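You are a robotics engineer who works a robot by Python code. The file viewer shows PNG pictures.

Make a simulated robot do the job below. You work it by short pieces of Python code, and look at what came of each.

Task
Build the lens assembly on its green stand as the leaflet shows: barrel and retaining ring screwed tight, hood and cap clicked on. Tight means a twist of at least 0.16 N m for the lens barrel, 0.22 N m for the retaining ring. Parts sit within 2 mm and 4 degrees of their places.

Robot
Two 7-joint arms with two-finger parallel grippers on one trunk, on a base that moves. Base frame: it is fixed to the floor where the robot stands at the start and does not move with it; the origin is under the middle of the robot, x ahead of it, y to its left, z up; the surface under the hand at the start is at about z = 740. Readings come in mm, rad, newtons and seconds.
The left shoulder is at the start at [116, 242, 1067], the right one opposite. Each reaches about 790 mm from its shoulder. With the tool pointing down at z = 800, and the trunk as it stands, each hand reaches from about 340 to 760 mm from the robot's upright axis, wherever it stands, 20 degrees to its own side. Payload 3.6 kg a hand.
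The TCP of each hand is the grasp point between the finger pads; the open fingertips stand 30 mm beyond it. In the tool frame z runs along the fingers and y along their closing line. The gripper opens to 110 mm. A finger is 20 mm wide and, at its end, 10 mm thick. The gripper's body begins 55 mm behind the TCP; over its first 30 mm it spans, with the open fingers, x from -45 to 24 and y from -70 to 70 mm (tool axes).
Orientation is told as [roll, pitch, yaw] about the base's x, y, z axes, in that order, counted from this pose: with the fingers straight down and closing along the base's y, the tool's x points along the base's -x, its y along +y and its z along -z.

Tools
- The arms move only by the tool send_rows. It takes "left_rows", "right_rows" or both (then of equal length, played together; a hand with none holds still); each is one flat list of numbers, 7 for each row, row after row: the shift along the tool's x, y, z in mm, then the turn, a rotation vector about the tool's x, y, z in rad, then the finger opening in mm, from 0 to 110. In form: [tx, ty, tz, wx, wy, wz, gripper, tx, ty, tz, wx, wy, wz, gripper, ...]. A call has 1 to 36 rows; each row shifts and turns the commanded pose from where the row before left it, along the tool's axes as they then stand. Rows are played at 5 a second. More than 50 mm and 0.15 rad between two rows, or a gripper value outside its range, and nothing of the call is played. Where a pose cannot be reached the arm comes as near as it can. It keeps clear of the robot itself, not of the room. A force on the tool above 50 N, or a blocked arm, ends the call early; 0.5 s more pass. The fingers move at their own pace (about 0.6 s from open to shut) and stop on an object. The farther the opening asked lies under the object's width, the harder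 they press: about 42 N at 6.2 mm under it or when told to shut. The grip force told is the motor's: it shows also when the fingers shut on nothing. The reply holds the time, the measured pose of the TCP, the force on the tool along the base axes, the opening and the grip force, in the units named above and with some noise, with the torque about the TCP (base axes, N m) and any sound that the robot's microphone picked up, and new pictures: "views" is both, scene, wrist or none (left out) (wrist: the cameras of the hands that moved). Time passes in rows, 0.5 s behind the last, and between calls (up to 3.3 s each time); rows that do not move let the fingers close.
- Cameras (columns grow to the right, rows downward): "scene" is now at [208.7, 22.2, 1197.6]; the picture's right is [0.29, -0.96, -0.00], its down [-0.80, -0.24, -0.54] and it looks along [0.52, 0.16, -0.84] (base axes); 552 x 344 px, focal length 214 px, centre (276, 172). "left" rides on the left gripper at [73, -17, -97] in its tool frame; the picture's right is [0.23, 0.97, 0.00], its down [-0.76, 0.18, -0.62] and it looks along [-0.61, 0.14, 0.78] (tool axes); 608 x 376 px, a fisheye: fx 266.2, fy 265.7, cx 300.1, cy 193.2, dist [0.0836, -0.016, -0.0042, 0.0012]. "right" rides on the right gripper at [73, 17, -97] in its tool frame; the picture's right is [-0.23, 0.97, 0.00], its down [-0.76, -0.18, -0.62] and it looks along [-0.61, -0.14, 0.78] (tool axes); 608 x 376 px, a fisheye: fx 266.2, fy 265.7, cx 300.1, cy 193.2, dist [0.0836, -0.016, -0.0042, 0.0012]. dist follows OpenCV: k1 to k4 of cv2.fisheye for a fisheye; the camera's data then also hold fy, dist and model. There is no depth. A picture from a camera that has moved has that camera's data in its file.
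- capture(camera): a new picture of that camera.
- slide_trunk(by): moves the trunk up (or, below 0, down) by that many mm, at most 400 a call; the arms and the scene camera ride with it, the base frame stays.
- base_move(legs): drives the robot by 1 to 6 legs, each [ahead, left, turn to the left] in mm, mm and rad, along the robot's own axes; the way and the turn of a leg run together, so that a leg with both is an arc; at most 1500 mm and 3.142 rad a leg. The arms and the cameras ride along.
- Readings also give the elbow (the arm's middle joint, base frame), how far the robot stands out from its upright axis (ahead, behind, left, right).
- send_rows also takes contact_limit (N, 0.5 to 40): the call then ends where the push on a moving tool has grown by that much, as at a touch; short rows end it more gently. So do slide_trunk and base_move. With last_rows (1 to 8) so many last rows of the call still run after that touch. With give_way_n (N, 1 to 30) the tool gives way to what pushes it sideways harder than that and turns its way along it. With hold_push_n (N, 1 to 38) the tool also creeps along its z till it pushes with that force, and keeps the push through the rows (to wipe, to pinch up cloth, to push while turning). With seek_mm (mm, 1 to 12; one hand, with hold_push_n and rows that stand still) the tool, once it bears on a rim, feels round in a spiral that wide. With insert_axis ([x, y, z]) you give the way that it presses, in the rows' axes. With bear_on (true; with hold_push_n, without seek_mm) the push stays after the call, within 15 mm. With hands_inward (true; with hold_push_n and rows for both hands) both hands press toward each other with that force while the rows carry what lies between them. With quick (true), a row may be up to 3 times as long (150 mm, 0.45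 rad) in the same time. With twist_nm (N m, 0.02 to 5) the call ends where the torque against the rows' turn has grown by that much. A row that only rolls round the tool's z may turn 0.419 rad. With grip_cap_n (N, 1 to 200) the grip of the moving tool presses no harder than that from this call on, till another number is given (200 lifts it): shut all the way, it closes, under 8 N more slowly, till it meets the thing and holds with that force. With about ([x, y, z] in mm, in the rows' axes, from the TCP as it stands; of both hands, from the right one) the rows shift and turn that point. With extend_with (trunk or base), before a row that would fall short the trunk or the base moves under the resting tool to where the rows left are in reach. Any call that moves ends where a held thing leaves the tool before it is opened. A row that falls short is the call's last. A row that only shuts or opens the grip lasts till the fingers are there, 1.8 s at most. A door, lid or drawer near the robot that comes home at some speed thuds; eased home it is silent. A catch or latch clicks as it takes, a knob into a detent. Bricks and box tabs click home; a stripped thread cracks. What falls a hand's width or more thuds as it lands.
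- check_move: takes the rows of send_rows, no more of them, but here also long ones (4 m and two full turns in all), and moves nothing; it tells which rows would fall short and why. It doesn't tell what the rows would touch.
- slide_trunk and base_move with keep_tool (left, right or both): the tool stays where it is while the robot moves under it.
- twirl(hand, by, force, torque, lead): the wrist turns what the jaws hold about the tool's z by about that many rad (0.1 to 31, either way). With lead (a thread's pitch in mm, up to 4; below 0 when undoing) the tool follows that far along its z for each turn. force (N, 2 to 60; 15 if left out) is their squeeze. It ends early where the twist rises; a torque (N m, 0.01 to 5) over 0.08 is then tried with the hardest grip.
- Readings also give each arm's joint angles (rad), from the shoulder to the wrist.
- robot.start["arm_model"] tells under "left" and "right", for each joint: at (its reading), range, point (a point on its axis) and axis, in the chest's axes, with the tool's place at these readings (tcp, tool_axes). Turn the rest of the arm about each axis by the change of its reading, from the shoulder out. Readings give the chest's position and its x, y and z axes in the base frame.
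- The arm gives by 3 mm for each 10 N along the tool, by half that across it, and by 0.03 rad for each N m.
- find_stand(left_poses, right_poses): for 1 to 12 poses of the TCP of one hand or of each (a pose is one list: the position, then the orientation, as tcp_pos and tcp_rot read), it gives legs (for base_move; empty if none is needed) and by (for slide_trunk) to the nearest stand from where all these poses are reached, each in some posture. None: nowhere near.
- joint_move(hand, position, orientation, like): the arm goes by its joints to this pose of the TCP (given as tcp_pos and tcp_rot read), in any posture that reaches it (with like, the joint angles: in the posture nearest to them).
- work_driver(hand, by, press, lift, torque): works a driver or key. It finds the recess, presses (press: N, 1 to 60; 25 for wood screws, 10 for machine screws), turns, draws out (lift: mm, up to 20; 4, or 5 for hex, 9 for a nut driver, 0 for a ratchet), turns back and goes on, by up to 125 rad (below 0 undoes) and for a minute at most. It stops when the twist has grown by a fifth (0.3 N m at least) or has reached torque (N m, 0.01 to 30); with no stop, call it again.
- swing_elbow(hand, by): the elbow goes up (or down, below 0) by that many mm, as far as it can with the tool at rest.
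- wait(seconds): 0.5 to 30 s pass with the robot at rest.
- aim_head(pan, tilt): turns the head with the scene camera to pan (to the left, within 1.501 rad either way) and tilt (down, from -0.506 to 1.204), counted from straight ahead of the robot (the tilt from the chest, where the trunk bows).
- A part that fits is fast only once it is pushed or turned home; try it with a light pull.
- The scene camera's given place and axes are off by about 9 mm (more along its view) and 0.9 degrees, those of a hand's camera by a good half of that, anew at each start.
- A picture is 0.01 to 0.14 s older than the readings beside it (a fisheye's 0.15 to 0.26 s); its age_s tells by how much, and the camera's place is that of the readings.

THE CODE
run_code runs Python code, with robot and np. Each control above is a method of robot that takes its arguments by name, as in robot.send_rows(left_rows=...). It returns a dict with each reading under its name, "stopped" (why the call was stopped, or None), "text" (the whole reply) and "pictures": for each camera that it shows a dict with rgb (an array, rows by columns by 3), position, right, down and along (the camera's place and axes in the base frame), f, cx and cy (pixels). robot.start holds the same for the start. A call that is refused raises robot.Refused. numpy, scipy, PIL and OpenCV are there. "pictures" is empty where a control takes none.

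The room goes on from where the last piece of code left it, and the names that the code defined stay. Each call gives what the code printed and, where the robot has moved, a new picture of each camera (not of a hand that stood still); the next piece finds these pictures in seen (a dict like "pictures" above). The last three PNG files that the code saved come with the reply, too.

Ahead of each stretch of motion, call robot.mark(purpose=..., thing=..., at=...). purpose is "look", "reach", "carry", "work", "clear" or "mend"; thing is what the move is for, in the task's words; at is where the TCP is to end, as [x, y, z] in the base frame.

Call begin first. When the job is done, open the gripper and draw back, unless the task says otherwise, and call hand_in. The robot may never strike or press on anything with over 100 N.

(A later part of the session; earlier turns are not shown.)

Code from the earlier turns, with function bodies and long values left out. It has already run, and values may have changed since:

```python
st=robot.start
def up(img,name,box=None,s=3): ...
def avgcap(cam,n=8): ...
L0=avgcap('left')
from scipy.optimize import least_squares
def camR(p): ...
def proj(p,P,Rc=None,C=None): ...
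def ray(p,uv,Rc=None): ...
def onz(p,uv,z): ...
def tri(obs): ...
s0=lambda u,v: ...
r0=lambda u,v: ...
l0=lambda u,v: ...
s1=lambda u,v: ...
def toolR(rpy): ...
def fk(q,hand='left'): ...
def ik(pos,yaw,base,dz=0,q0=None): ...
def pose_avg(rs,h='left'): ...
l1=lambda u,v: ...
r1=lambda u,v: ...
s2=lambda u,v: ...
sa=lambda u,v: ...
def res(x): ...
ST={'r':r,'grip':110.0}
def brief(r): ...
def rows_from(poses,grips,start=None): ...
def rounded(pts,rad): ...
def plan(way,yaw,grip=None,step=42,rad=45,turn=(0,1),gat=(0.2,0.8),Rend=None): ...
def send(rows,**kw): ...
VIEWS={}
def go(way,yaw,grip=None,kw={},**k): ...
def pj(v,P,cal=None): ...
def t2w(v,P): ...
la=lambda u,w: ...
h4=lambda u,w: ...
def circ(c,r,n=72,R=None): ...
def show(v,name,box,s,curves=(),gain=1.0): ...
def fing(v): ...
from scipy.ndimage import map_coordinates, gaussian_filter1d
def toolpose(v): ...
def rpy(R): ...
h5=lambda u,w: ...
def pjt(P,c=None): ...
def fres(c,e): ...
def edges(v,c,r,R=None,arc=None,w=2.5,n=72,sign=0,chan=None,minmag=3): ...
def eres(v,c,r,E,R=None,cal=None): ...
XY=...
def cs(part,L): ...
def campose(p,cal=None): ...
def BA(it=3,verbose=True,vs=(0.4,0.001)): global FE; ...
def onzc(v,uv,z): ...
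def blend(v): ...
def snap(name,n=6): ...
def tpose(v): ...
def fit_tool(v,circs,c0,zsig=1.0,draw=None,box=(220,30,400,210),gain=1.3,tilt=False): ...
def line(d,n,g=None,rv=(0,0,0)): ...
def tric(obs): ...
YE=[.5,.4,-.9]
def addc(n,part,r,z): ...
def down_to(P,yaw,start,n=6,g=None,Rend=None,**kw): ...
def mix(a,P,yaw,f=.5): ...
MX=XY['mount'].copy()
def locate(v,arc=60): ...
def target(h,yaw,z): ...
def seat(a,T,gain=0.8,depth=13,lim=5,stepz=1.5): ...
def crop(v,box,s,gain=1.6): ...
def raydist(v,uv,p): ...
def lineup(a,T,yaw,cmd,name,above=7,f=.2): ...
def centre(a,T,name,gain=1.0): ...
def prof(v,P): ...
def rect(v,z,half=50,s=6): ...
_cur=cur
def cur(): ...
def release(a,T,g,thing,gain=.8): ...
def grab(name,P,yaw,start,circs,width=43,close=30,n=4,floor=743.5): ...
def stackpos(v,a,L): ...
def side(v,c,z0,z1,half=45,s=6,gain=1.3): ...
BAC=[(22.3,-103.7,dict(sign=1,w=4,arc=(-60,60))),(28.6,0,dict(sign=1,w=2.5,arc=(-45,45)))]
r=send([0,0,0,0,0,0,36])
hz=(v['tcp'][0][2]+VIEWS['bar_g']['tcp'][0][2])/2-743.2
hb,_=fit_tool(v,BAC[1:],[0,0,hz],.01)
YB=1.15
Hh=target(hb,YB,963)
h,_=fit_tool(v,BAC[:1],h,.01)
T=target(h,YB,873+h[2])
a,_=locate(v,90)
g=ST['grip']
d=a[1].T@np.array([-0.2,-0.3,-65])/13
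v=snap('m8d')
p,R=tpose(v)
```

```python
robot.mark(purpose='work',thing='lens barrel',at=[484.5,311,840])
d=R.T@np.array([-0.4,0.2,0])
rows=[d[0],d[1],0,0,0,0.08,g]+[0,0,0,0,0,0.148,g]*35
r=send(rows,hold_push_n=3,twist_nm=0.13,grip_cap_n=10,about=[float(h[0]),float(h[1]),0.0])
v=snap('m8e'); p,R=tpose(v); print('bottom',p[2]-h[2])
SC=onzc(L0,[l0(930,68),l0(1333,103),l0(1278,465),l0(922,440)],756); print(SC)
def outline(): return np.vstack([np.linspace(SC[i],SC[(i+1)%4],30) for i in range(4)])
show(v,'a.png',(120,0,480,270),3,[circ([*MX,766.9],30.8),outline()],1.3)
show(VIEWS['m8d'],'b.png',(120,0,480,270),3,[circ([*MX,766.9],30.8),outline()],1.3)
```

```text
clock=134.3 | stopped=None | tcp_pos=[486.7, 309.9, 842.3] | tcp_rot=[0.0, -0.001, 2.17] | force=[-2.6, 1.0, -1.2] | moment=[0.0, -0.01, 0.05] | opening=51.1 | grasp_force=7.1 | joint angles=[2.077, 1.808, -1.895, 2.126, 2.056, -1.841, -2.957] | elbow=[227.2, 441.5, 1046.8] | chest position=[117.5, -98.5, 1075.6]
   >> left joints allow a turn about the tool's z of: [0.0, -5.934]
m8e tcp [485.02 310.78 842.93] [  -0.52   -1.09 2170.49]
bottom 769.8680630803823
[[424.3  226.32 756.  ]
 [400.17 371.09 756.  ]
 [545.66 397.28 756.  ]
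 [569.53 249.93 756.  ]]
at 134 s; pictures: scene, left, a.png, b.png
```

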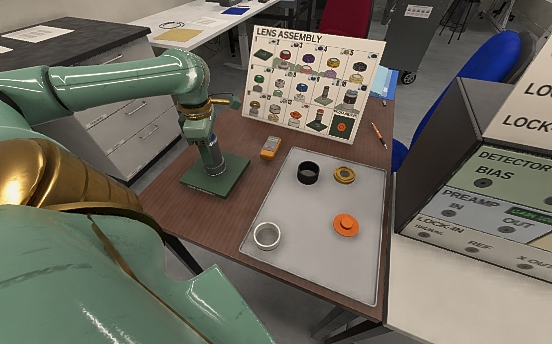

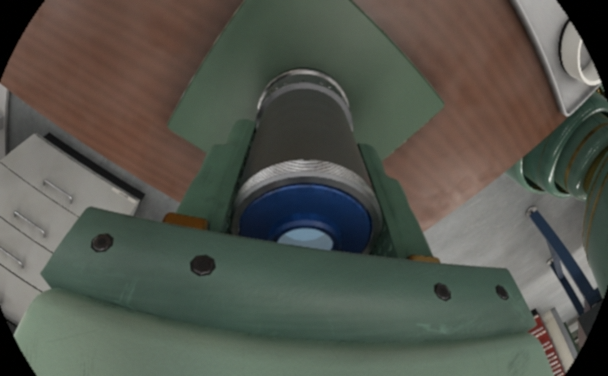

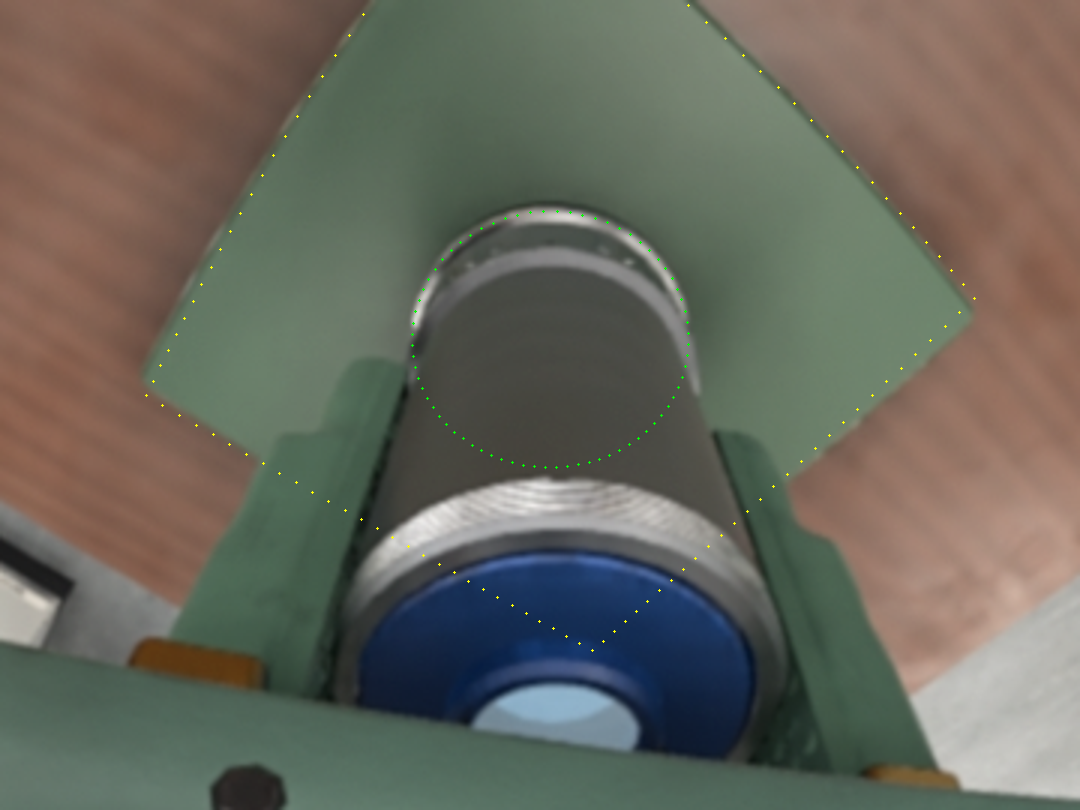

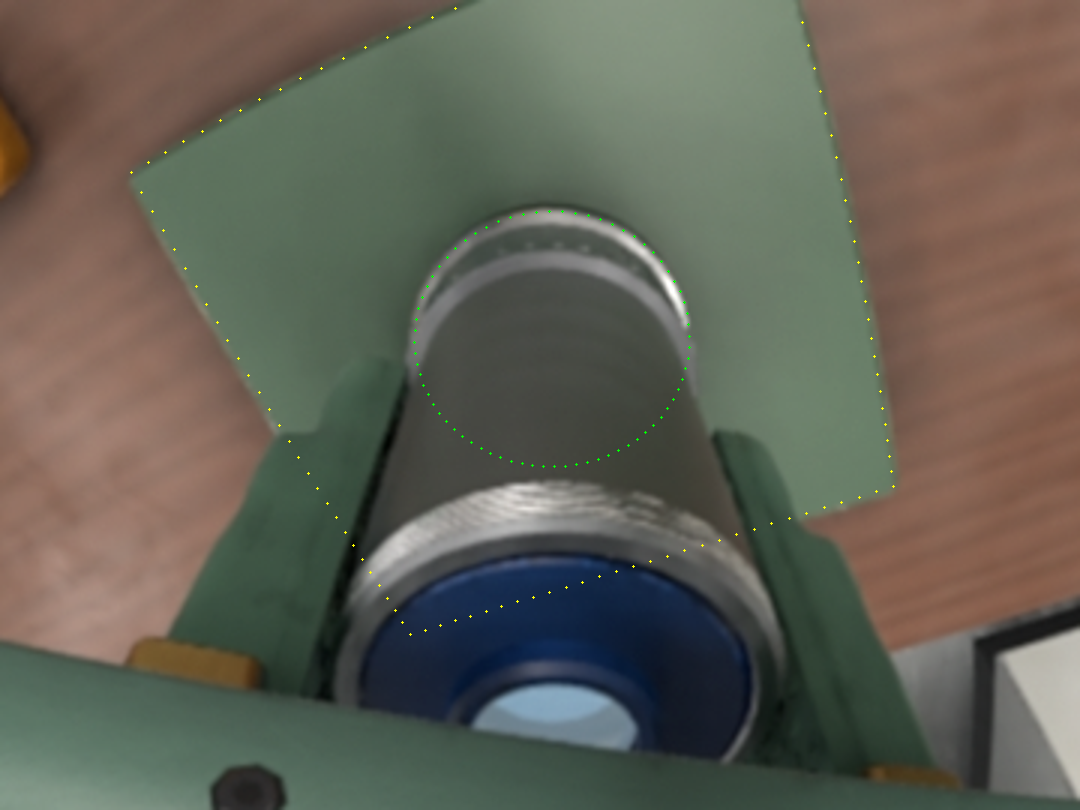

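```python
def standfit(v,x0,sides=None,verbose=True):
    x=np.array(x0,float); img=v['rgb'].astype(float); gch=img[...,1]-img[...,0]
    def pts(x,i,ts,off=0):
        an=x[2]+i*np.pi/2; n=np.array([np.cos(an),np.sin(an),0]); t=np.array([-n[1],n[0],0]); return np.r_[x[:2],756]+n*(x[3]+off)+ts[:,None]*t
    ts=np.arange(-66,67,6.)
    for it in range(3):
        O=[]
        for i in range(4):
            ss=np.arange(-8,8.01,.2); U=np.stack([pj(v,pts(x,i,ts,o)) for o in ss],1)
            pr=map_coordinates(gch,[U[...,1],U[...,0]],order=1,cval=np.nan); gr=gaussian_filter1d(pr,3,axis=1,order=1)
            for j in range(len(ts)):
                if np.isfinite(pr[j]).all() and pr[j,:10].mean()>8 and pr[j,-10:].mean()<-8: O.append((i,pts(x,i,ts[j:j+1],ss[gr[j].argmin()])[0]))
        f=lambda x:np.r_[[np.dot(P[:2]-x[:2],[np.cos(x[2]+i*np.pi/2),np.sin(x[2]+i*np.pi/2)])-x[3] for i,P in O],(x[3]-74.5)*2]
        x=least_squares(f,x,loss='soft_l1',f_scale=.5).x
    if verbose: print('stand',x[:2],'turn deg',round(np.degrees(x[2]),2),'half',round(x[3],1),len(O))
    return x
SX=[*MX,np.radians(9.5),74.5]
for k in ('m1','m7e','m8','m8d','m8e'): print(k,end=' '); sx=standfit(VIEWS[k],SX)
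SX=sx
p,R=cur(); d=R.T@np.array([-0.6,0.3,0])
r=send([0,0,0,0,0,0,62]+[d[0],d[1],0,0,0,-0.14,62]+[0,0,0,0,0,-0.41,62]*12+[0,0,0,0,0,-0.3,62]+[0,0,0,0,0,-0.14,62])
v=snap('m8f'); SX=standfit(v,SX); c,cv=fit_tool(v,BAC[:1],[0,0,73],.01,'a.png',box=(190,50,420,270))
```

```text
m1 stand [484.9  311.37] turn deg 9.88 half 75.0 53
m7e stand [484.75 309.97] turn deg 9.73 half 74.9 55
m8 stand [484.62 311.58] turn deg 9.69 half 74.5 53
m8d stand [485.04 311.52] turn deg 9.63 half 75.1 45
m8e stand [484.54 311.34] turn deg 7.14 half 75.2 46
clock=138.6 | stopped=None | tcp_pos=[486.7, 309.9, 841.8] | tcp_rot=[0.0, -0.001, 1.389] | force=[1.0, -0.2, 0.6] | moment=[0.0, -0.02, 0.01] | opening=62.0 | grasp_force=0.0 | joint angles=[1.662, 1.792, -1.555, 2.124, 2.039, -1.7, 2.487] | elbow=[231.0, 441.7, 1077.9] | chest position=[117.4, -98.6, 1075.9]
   >> left joints allow a turn about the tool's z of: [5.585, -0.524]
m8f tcp [485.15 310.74 842.04] [   1.05   -1.48 1389.34]
stand [485.34 311.35] turn deg 9.92 half 75.1 41
tool-frame centre [-0.64 -0.33 73.  ] tilt deg [0. 0.] [(23, -0.01, 0.48)]
at 139 s; pictures: scene, left, a.png
```

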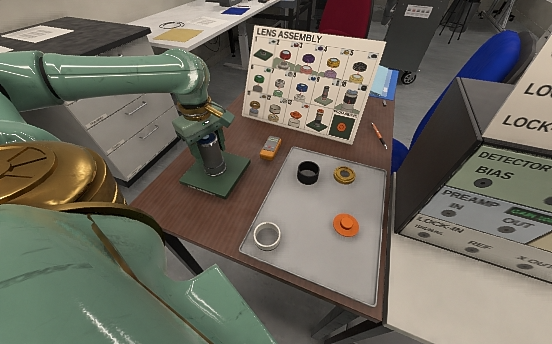

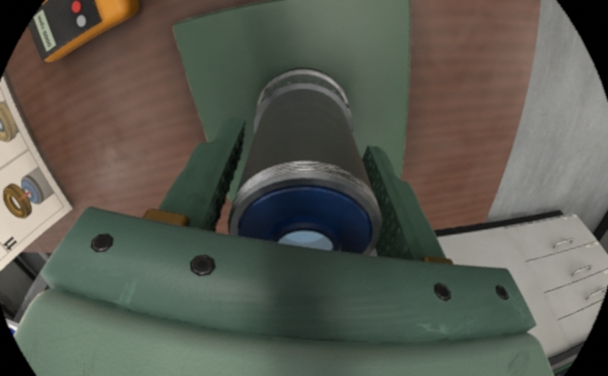

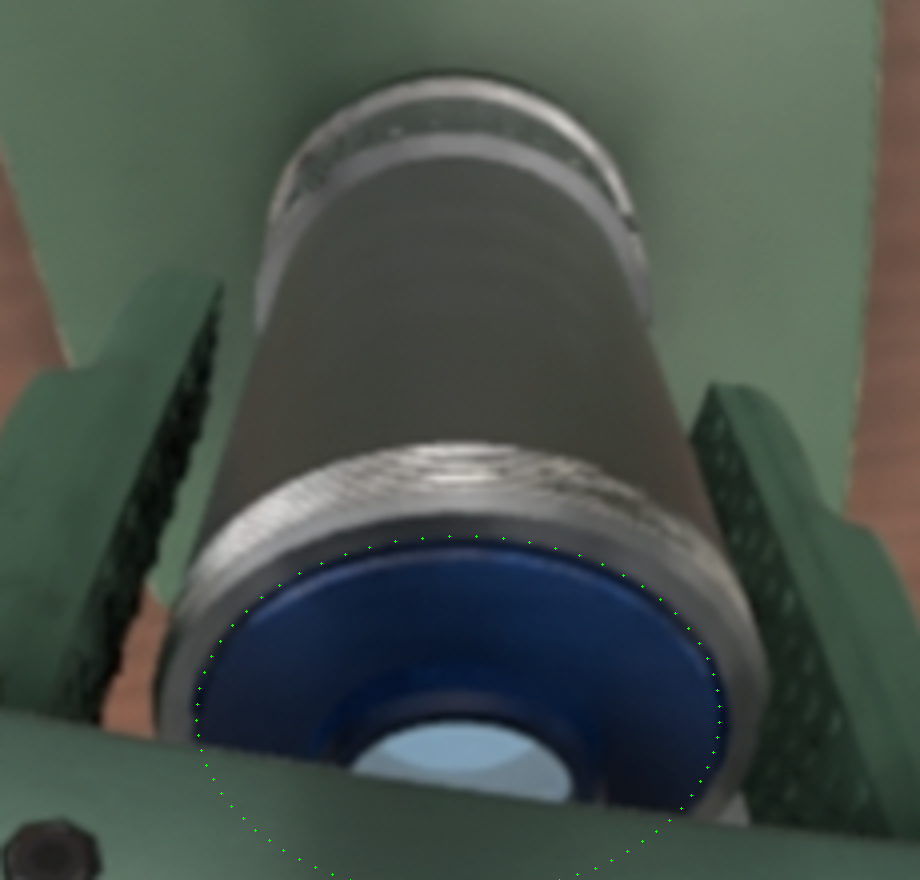

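```python
r=send([-0.2,-0.3,0,0,0,0,36],grip_cap_n=16); g=36
r=send([0,0,0,0,0,0.08,g]+[0,0,0,0,0,0.148,g]*35,hold_push_n=7,twist_nm=0.12)
v=snap('m8g'); standfit(v,SX)
show(v,'a.png',(190,50,420,270),4,[],1.3)
```

```text
clock=139.6 | stopped=None | tcp_pos=[485.4, 311.3, 842.2] | tcp_rot=[0.0, -0.001, 1.389] | force=[-2.9, -0.3, -0.5] | moment=[-0.04, 0.03, -0.04] | opening=51.0 | grasp_force=17.0 | joint angles=[1.66, 1.792, -1.555, 2.124, 2.039, -1.698, 2.485] | elbow=[231.0, 441.7, 1077.9] | chest position=[117.2, -98.5, 1075.9]
   >> left joints allow a turn about the tool's z of: [5.585, -0.524]
clock=147.2 | stopped=None | tcp_pos=[484.4, 311.6, 840.5] | tcp_rot=[0.001, 0.002, 2.415] | force=[-3.1, 1.5, 7.8] | moment=[-0.01, 0.15, -0.01] | opening=51.0 | grasp_force=17.0 | joint angles=[1.606, 1.792, -1.513, 2.122, 2.032, -1.676, -2.782] | elbow=[230.4, 443.6, 1084.1] | chest position=[116.5, -98.2, 1075.3]
   >> left joints allow a turn about the tool's z of: [0.175, -5.76]
m8g tcp [484.27 311.72 840.38] [  -0.01    0.52 2414.39]
stand [484.11 311.77] turn deg 7.45 half 74.9 45
at 147 s; pictures: scene, left, a.png
```

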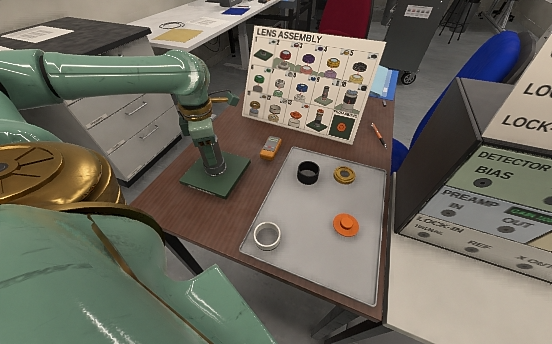

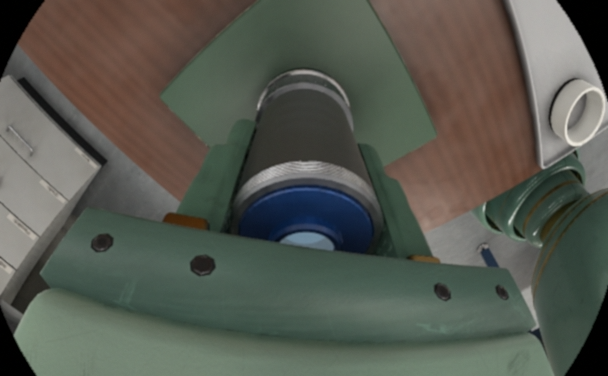

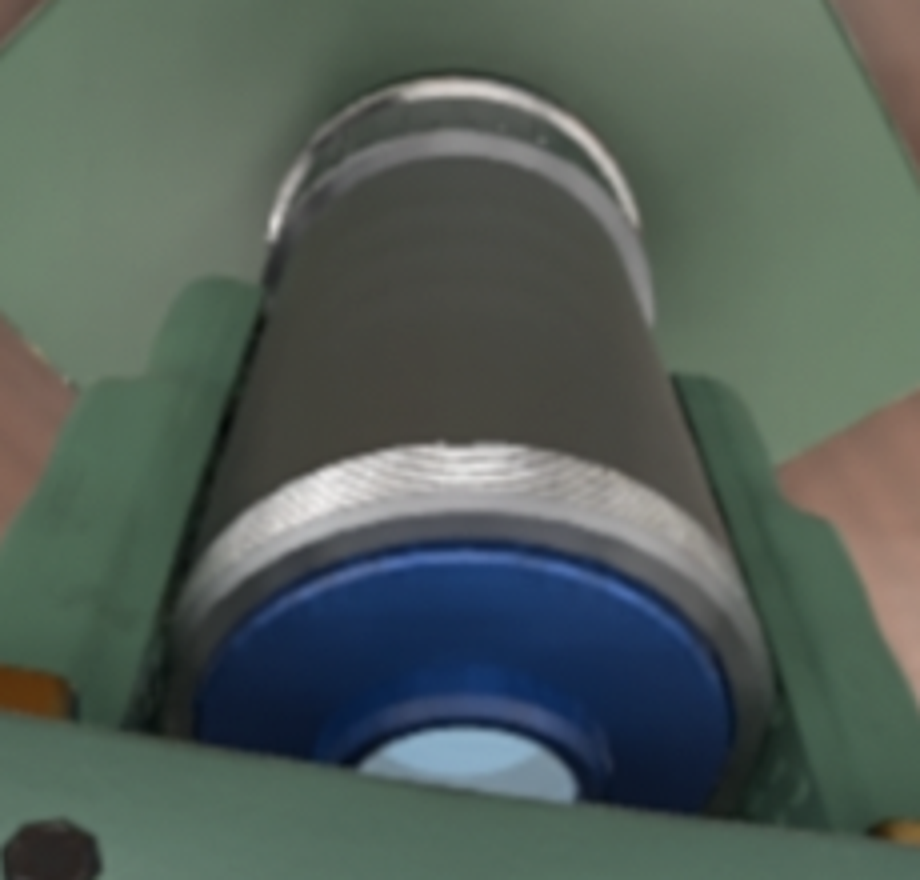

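```python
p,R=cur(); d=R.T@np.array([-0.3,0.2,0])
r=send([0,0,-1,0,0,0,g, 0,0,0,0,0,0,62]+[d[0],d[1],0,0,0,-0.14,62]+[0,0,0,0,0,-0.41,62]*11+[0,0,0,0,0,-0.3,62]+[0,0,0,0,0,-0.14,62])
v=snap('m8h'); standfit(v,SX); c,cv=fit_tool(v,BAC[:1],[0,0,73],.01)
r=send([0,c[1],0,0,0,0,36])
r=send([0,0,0,0,0,0.06,g]+[0,0,0,0,0,0.11,g]*35,hold_push_n=7,twist_nm=0.11)
v=snap('m8i'); standfit(v,SX)
show(v,'a.png',(190,50,420,270),4,[],1.3)
```

```text
clock=151.0 | stopped=None | tcp_pos=[485.8, 311.4, 837.8] | tcp_rot=[-0.003, 0.003, 1.22] | force=[1.1, -0.6, -0.3] | moment=[-0.01, 0.0, 0.01] | opening=61.6 | grasp_force=0.0 | joint angles=[1.243, 1.808, -1.223, 2.119, 2.016, -1.543, 2.253] | elbow=[236.0, 440.1, 1107.1] | chest position=[116.5, -97.8, 1075.9]
   >> left joints allow a turn about the tool's z of: [5.236, -0.698]
m8h tcp [485.07 312.52 838.32] [  -2.3     0.39 1220.47]
stand [485.21 311.59] turn deg 10.97 half 75.1 40
tool-frame centre [ 0.79 -1.99 73.  ] tilt deg [0. 0.] [(24, -0.08, 1.42)]
clock=152.1 | stopped=None | tcp_pos=[486.0, 311.9, 839.3] | tcp_rot=[0.0, 0.003, 1.22] | force=[-4.0, 2.6, 1.1] | moment=[0.04, -0.01, -0.02] | opening=51.1 | grasp_force=17.0 | joint angles=[1.239, 1.805, -1.22, 2.117, 2.021, -1.552, 2.257] | elbow=[236.0, 440.1, 1107.1] | chest position=[116.0, -97.6, 1075.9]
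   >> left joints allow a turn about the tool's z of: [5.236, -0.698]
clock=159.7 | stopped=None | tcp_pos=[483.5, 311.1, 837.3] | tcp_rot=[-0.001, 0.0, -2.687] | force=[-7.8, -0.1, 9.1] | moment=[0.03, 0.02, 0.03] | opening=51.0 | grasp_force=16.4 | joint angles=[1.279, 1.801, -1.257, 2.122, 2.014, -1.562, -1.639] | elbow=[236.3, 438.6, 1103.8] | chest position=[116.5, -99.8, 1075.6]
   >> left joints allow a turn about the tool's z of: [1.396, -4.712]
m8i tcp [483.34 311.06 838.03] [   -0.41    -1.02 -2686.4 ]
stand [483.66 311.15] turn deg 8.39 half 75.2 46
at 160 s; pictures: scene, left, a.png
```

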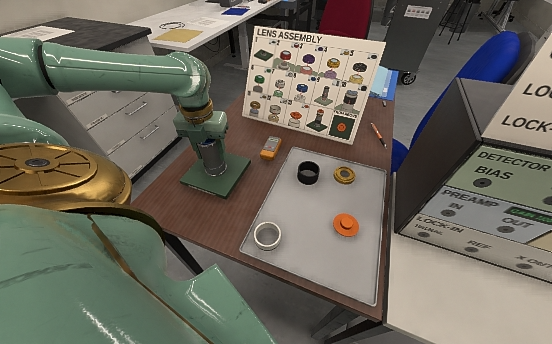

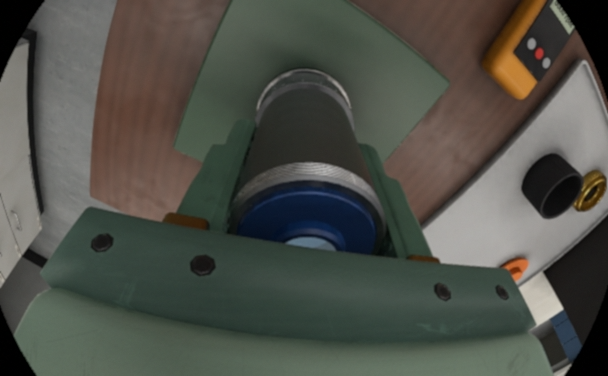

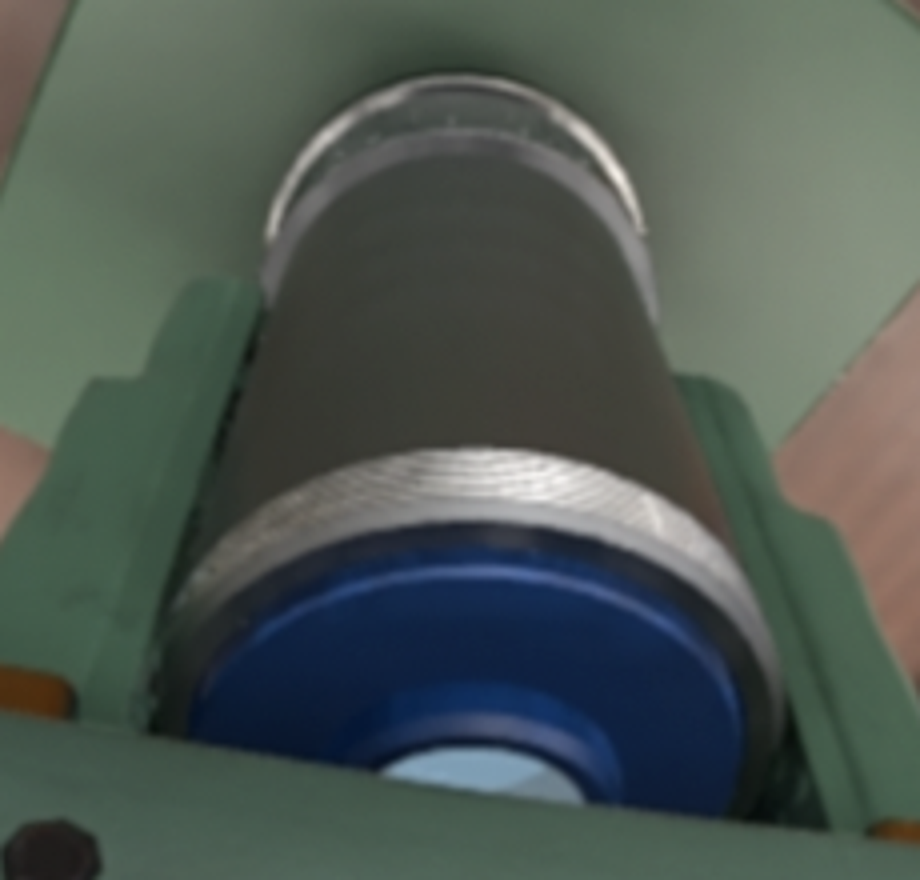

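```python
p,R=cur(); d=R.T@np.array([-0.75,0,0])
r=send([d[0],d[1],0,0,0,0.06,g]*2+[0,0,0,0,0,0.085,g]*14,hold_push_n=6,twist_nm=0.11)
v=snap('m8j'); standfit(v,SX)
show(v,'a.png',(190,50,420,270),4,[],1.3)
```

```text
clock=163.3 | stopped=None | tcp_pos=[483.7, 311.6, 837.2] | tcp_rot=[-0.001, 0.001, 2.286] | force=[-3.3, 3.2, 6.5] | moment=[-0.07, 0.03, 0.04] | opening=51.0 | grasp_force=16.4 | joint angles=[1.302, 1.803, -1.276, 2.121, 2.016, -1.566, -2.953] | elbow=[235.4, 440.7, 1101.2] | chest position=[115.0, -97.5, 1075.1]
   >> left joints allow a turn about the tool's z of: [0.0, -6.283]
m8j tcp [483.6  311.86 837.65] [  -0.28   -0.1  2286.51]
stand [483.84 311.5 ] turn deg 7.94 half 75.1 46
at 163 s; pictures: scene, left, a.png
```

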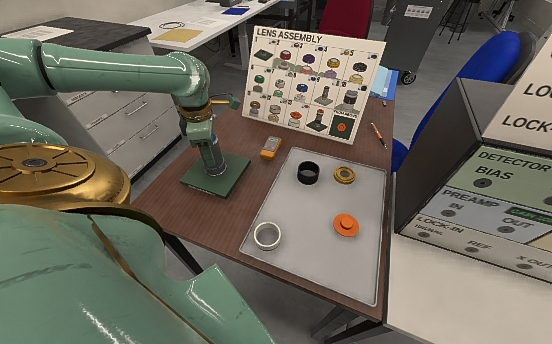

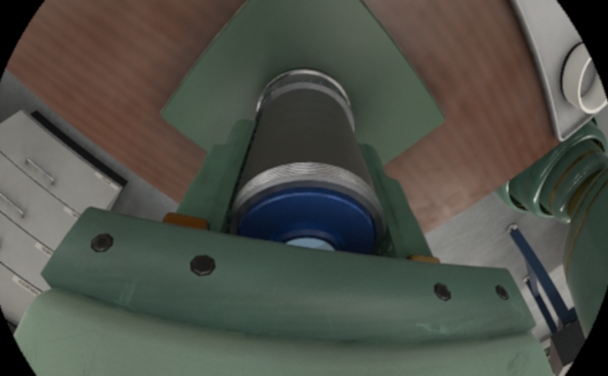

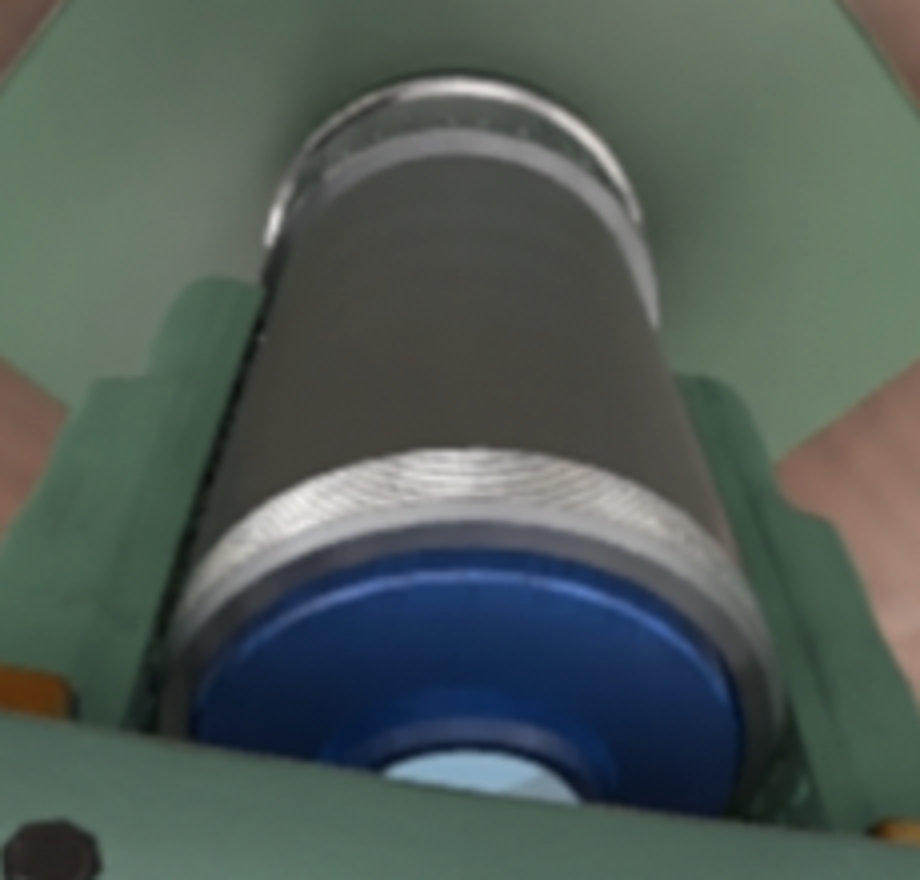

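```python
p,R=cur(); d=R.T@np.array([-0.4,0.4,0])
r=send([0,0,-2,0,0,0,g, 0,0,0,0,0,0,62]+[d[0],d[1],-1,0,0,-0.14,62]+[0,0,0,0,0,-0.41,62]*9+[0,0,0,0,0,-0.25,62]+[0,0,0,0,0,-0.05,62])
v=snap('m8k'); standfit(v,SX); a,_=locate(v,50); d=a[1].T@np.r_[MX-a[0][:2],0]*.8
r=send([d[0],d[1],0,0,0,0,36])
r=send([0,0,0,0,0,0.06,g]+[0,0,0,0,0,0.11,g]*35,hold_push_n=5,twist_nm=0.11)
v=snap('m8l'); standfit(v,SX)
show(v,'a.png',(190,50,420,270),4,[],1.3)
```

```text
clock=166.8 | stopped=None | tcp_pos=[484.8, 310.8, 839.3] | tcp_rot=[-0.001, -0.003, 0.128] | force=[-0.5, -0.1, -0.2] | moment=[0.01, -0.04, -0.02] | opening=61.9 | grasp_force=0.1 | joint angles=[0.942, 1.845, -0.991, 2.121, 2.012, -1.428, 1.122] | elbow=[240.9, 435.3, 1126.6] | chest position=[116.2, -97.6, 1076.4]
   >> left joints allow a turn about the tool's z of: [4.189, -1.92]
m8k tcp [485.12 311.46 839.36] [ -1.28  -3.23 128.91]
stand [485.95 311.25] turn deg 9.6 half 75.8 42
tool-frame centre [-0.02 -0.23 72.47] tilt deg [ 0. -0.] [(20, -0.01, 0.24)]
vision tcp [484.29 311.73 839.37]
clock=167.9 | stopped=None | tcp_pos=[485.0, 310.5, 839.2] | tcp_rot=[0.0, -0.001, 0.13] | force=[1.7, 1.3, 0.1] | moment=[0.06, -0.04, 0.04] | opening=51.7 | grasp_force=16.6 | joint angles=[0.941, 1.843, -0.986, 2.122, 2.012, -1.433, 1.127] | elbow=[246.4, 433.7, 1128.5] | chest position=[116.5, -97.5, 1076.3]
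   >> left joints allow a turn about the tool's z of: [4.189, -1.92]
clock=173.9 | stopped=stopped in row 28 (left hand): the torque grew by the amount asked; the commanded pose is now the measured one | tcp_pos=[484.2, 313.0, 836.4] | tcp_rot=[0.0, -0.002, -2.699] | force=[-0.8, 0.1, 0.8] | moment=[0.1, 0.02, -0.14] | opening=51.7 | grasp_force=17.0 | joint angles=[1.047, 1.824, -1.073, 2.121, 2.012, -1.477, -1.684] | elbow=[239.8, 437.1, 1119.3] | chest position=[116.1, -97.7, 1076.3]
   >> left joints allow a turn about the tool's z of: [1.222, -5.76]
   >> stopped in row 28 (left hand): the torque grew by the amount asked; the commanded pose is now the measured one
m8l tcp [484.42 312.12 837.05] [   -0.19    -3.06 -2698.09]
stand [484.29 311.99] turn deg 9.95 half 75.0 46
at 174 s; pictures: scene, left, a.png
```

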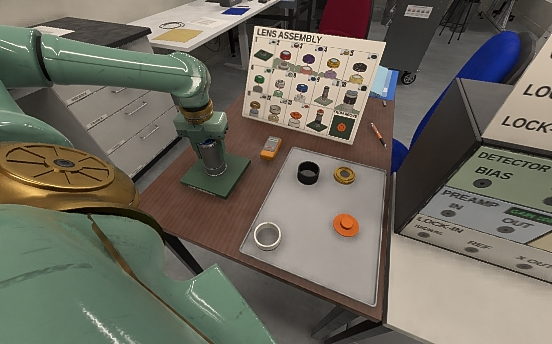

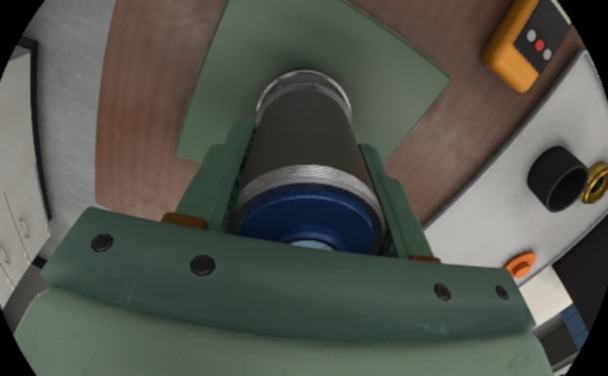

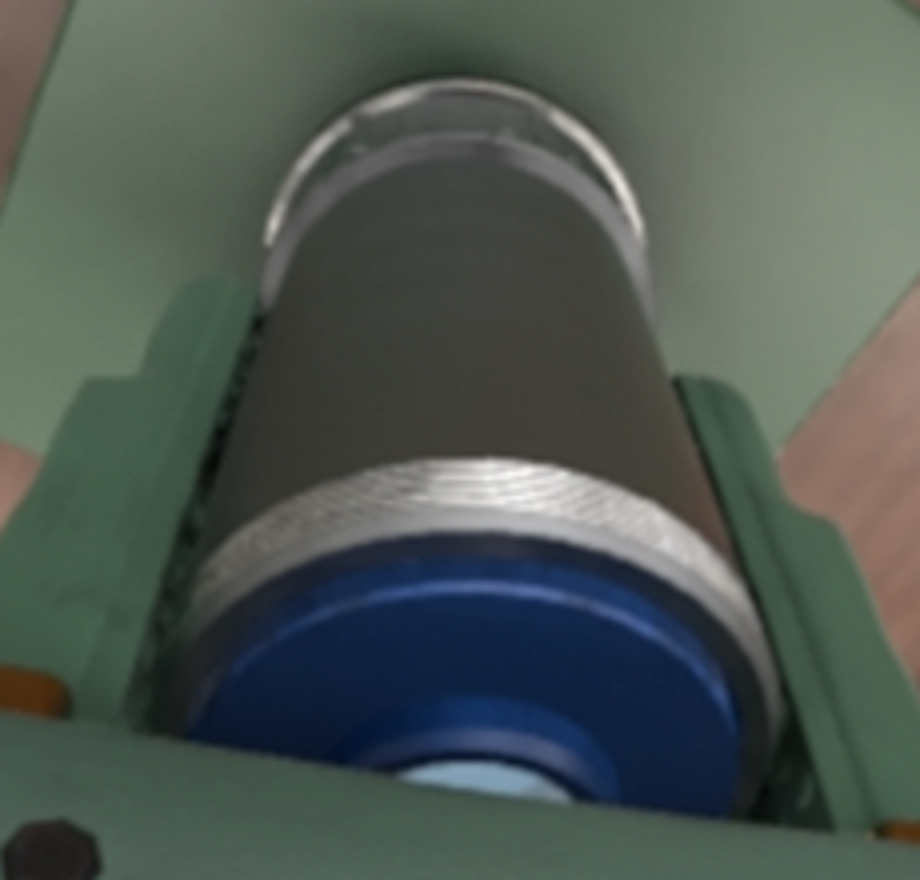

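```python
def tighten(goal,step=0.02,nmax=8):
    for i in range(nmax):
        r=robot.send_rows(left_rows=[0,0,0,0,0,step,float(ST['grip'])]); ST['r']=r
        ex=[l for l in r['text'].split('\n') if l.split(':')[0] not in st and 'allow' not in l and 'mean' not in l]
        print(r['left_tcp_rot'][2],r['left_moment'],r['left_force'],r['stopped'],ex)
        if abs(r['left_moment'][2])>=goal or r['stopped'] or ex: break
tighten(0.24)
v=snap('m8m'); standfit(v,SX);
```

```text
-2.71 [-0.06, -0.05, 0.18] [-1.0, -0.3, 0.1] None []
-2.727 [0.01, -0.04, 0.16] [-2.1, -0.3, -0.6] None []
-2.747 [-0.01, -0.05, 0.17] [-0.8, -0.6, 0.7] None []
-2.766 [-0.01, -0.02, 0.16] [-2.7, -0.1, 0.7] None []
-2.79 [-0.04, -0.03, 0.22] [-2.7, 0.3, 1.4] None []
-2.809 [0.02, 0.07, 0.24] [-2.1, -0.4, 1.2] None []
m8m tcp [483.93 312.02 836.82] [   -1.17    -2.77 -2808.23]
stand [483.73 312.02] turn deg 9.28 half 75.0 45
at 177 s; pictures: scene, left
```

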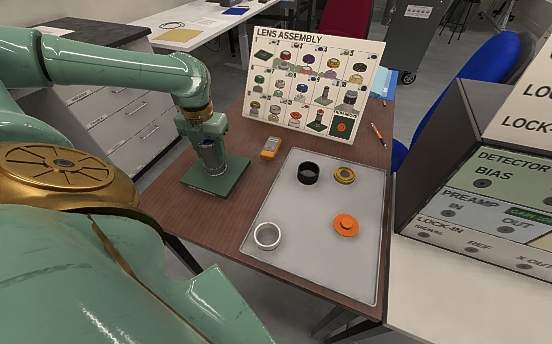

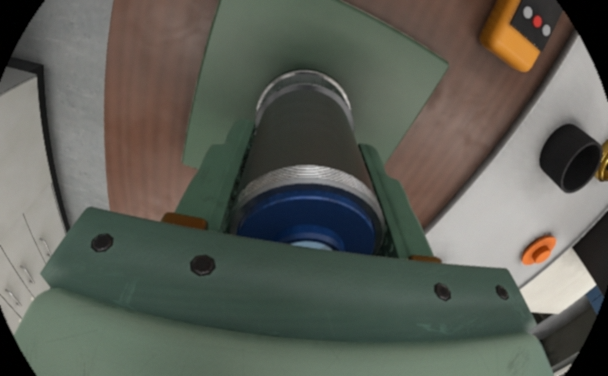

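```python
tighten(0.23,0.025,2)
robot.mark(purpose='clear',thing='lens barrel',at=[484.5,311.5,837])
send([0,0,0,0,0,0,72])
robot.mark(purpose='reach',thing='black focus ring',at=[*XY['sleeve'],785])
p,R=cur(); Hh=np.r_[XY['sleeve'],835]; YS=-1.7
go([[p[0],p[1],945],[*Hh[:2],925],Hh],YS,rad=[22,60],turn=(0.05,0.85),step=40)
v=snap('slv_h'); p,R=tpose(v)
SVC=[(29.5,-36.4,dict(sign=1,w=4,arc=(120,240))),(29.5,0,dict(sign=1,w=4,arc=(-55,55)))]
c,cv=fit_tool(v,SVC,R.T@(np.r_[XY['sleeve'],743.5]-p),.3,'a.png',gain=1.6); print(p+R@c)
```

```text
-2.828 [0.0, 0.05, 0.23] [-2.6, 0.3, 1.2] None []
clock=177.8 | stopped=None | tcp_pos=[485.7, 310.6, 836.6] | tcp_rot=[-0.001, -0.002, -2.838] | force=[0.3, -0.7, 0.3] | moment=[0.0, -0.03, 0.0] | opening=72.1 | grasp_force=0.0 | joint angles=[1.052, 1.82, -1.077, 2.117, 2.014, -1.482, -1.824] | elbow=[243.0, 435.8, 1120.5] | chest position=[116.2, -97.7, 1076.4]
   >> left_mean force: [-0.79, 0.37, 0.52]
   >> right_mean force: [-0.01, 0.16, -0.17]
   >> left joints allow a turn about the tool's z of: [1.222, -5.934]
clock=180.9 | stopped=None | tcp_pos=[607.3, 75.7, 836.8] | tcp_rot=[0.001, 0.001, -1.703] | force=[-0.7, 0.3, -0.6] | moment=[0.01, -0.01, 0.01] | opening=72.1 | grasp_force=0.1 | joint angles=[1.251, 0.869, -0.923, 1.806, 2.079, -2.29, 0.152] | elbow=[433.3, 300.3, 962.7] | chest position=[116.6, -97.9, 1075.9]
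   >> left joints allow a turn about the tool's z of: [3.491, -2.967]
slv_h tcp [606.45  75.89 836.72] [    1.63     0.51 -1702.42]
tool-frame centre [ 0.19 -0.47 93.45] tilt deg [-0. -0.] [(24, 0.09, 0.1), (22, 0.12, 0.11)]
[606.17  76.16 743.27]
at 181 s; pictures: scene, left, a.png
```

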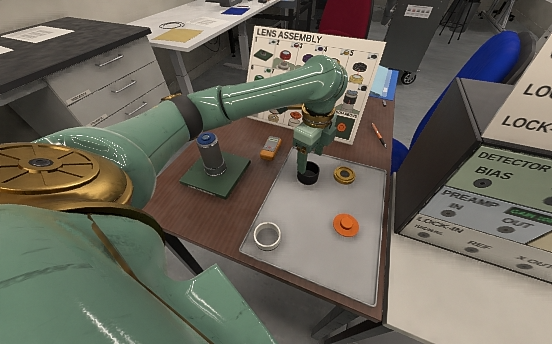

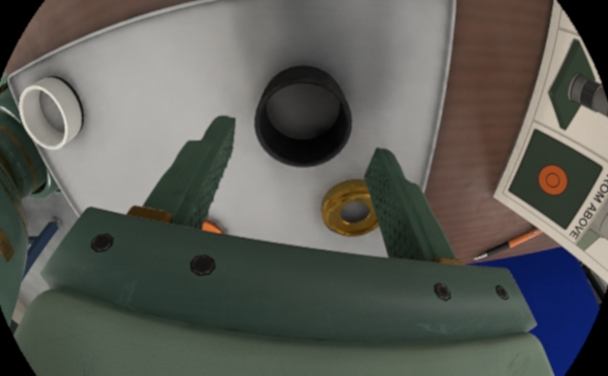

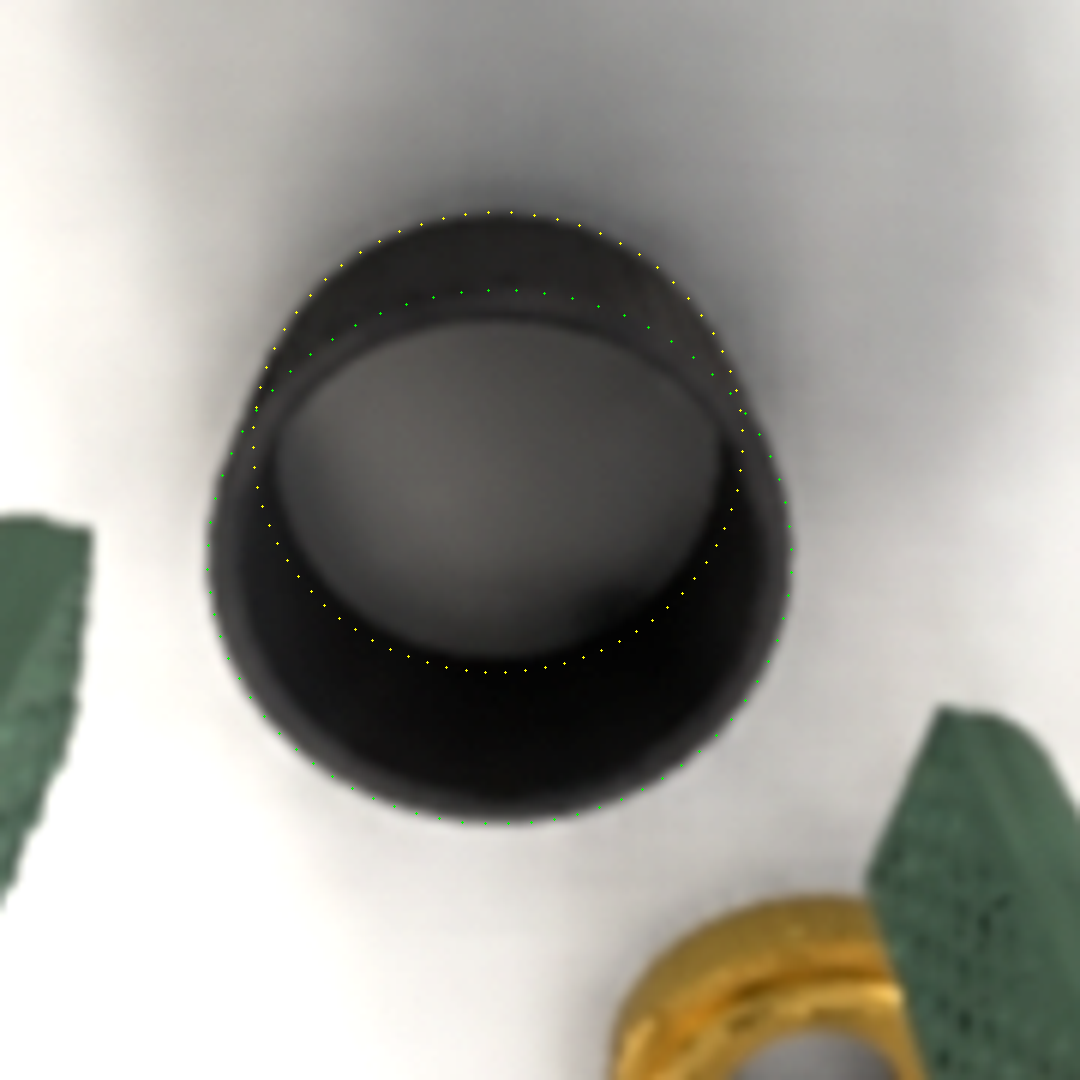

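```python
r=robot.swing_elbow(hand='left',by=140); ST['r']=r; brief(r); assert r['left_elbow'][2]>1050
Sw=p+R@c
send_=send
h=grab('slv',[*Sw[:2],793.5],YS,mix(_cur(),Hh,YS,.3),SVC,width=58.5,close=44)
robot.mark(purpose='carry',thing='black focus ring',at=[MX[0],MX[1],838])
p,R=cur(); YS2=-1.2; Hh=target(h,YS2,873+h[2]+16)
go([[p[0],p[1],965],[*Hh[:2],965],Hh],YS2,rad=[80,24],turn=(0.2,0.9),step=40)
v=snap('m9'); a,cv2_=locate(v,80); p,R=a
show(v,'a.png',(210,30,410,230),6,cv2_+[circ([*MX,873],22),circ([*MX,869.5],25.7),circ(p+R@h,29.5,72,R)],1.5)
```

```text
clock=182.7 | stopped=None | tcp_pos=[607.5, 75.3, 836.4] | tcp_rot=[0.001, 0.0, -1.703] | force=[0.3, -0.2, 0.1] | moment=[0.0, -0.01, -0.02] | opening=72.1 | grasp_force=0.1 | joint angles=[2.054, 0.923, -2.007, 1.801, 2.086, -1.529, -0.168] | elbow=[450.4, 308.8, 1103.4] | chest position=[116.5, -97.9, 1077.8]
clock=184.0 | stopped=None | tcp_pos=[605.5, 76.9, 790.8] | tcp_rot=[0.001, 0.0, -1.703] | force=[0.5, 0.1, -0.8] | moment=[-0.02, 0.02, -0.04] | opening=72.1 | grasp_force=0.0 | joint angles=[1.944, 0.909, -2.007, 1.777, 1.976, -1.436, -0.19] | elbow=[453.1, 304.8, 1085.1] | chest position=[116.5, -98.0, 1077.8]
   >> left joints allow a turn about the tool's z of: [2.793, -3.316]
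slv_g tcp [605.69  76.8  791.62] [    2.02     0.09 -1701.06]
tool-frame centre [-0.8   1.36 49.14] tilt deg [-0. -0.] [(24, 0.11, 0.09), (22, 0.11, 0.13)]
clock=185.5 | stopped=None | tcp_pos=[606.8, 75.8, 790.7] | tcp_rot=[-0.001, 0.001, -1.701] | force=[0.3, 0.6, 0.1] | moment=[-0.01, -0.07, 0.02] | opening=58.8 | grasp_force=15.6 | joint angles=[1.943, 0.908, -2.005, 1.766, 1.981, -1.44, -0.197] | elbow=[455.7, 302.3, 1084.2] | chest position=[116.4, -98.1, 1077.8]
   >> left joints allow a turn about the tool's z of: [2.793, -3.316]
slv_c tcp [606.91  76.91 791.66] [   -0.11     0.46 -1699.67]
tool-frame centre [-0.65 -0.04 48.69] tilt deg [-0. -0.] [(24, 0.1, 0.09), (22, 0.1, 0.16)]
zg 791.6399197484918
clock=188.5 | stopped=None | tcp_pos=[484.8, 313.0, 937.5] | tcp_rot=[0.0, 0.0, -1.202] | force=[0.0, -0.4, -0.7] | moment=[0.02, 0.03, 0.01] | opening=58.8 | grasp_force=16.3 | joint angles=[2.442, 1.796, -1.878, 2.112, 2.517, -2.4, 0.295] | elbow=[239.6, 438.0, 1040.3] | chest position=[117.5, -97.8, 1074.9]
   >> left joints allow a turn about the tool's z of: [3.491, -2.793]
m9 tcp [484.97 313.18 937.66] [    0.66    -0.68 -1201.02]
tool-frame centre [ -1.4   -1.21 170.78] tilt deg [ 0. -0.] [(28, 0.05, 1.12)]
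vision tcp [485.06 313.25 937.68]
at 189 s; pictures: scene, left, a.png
```

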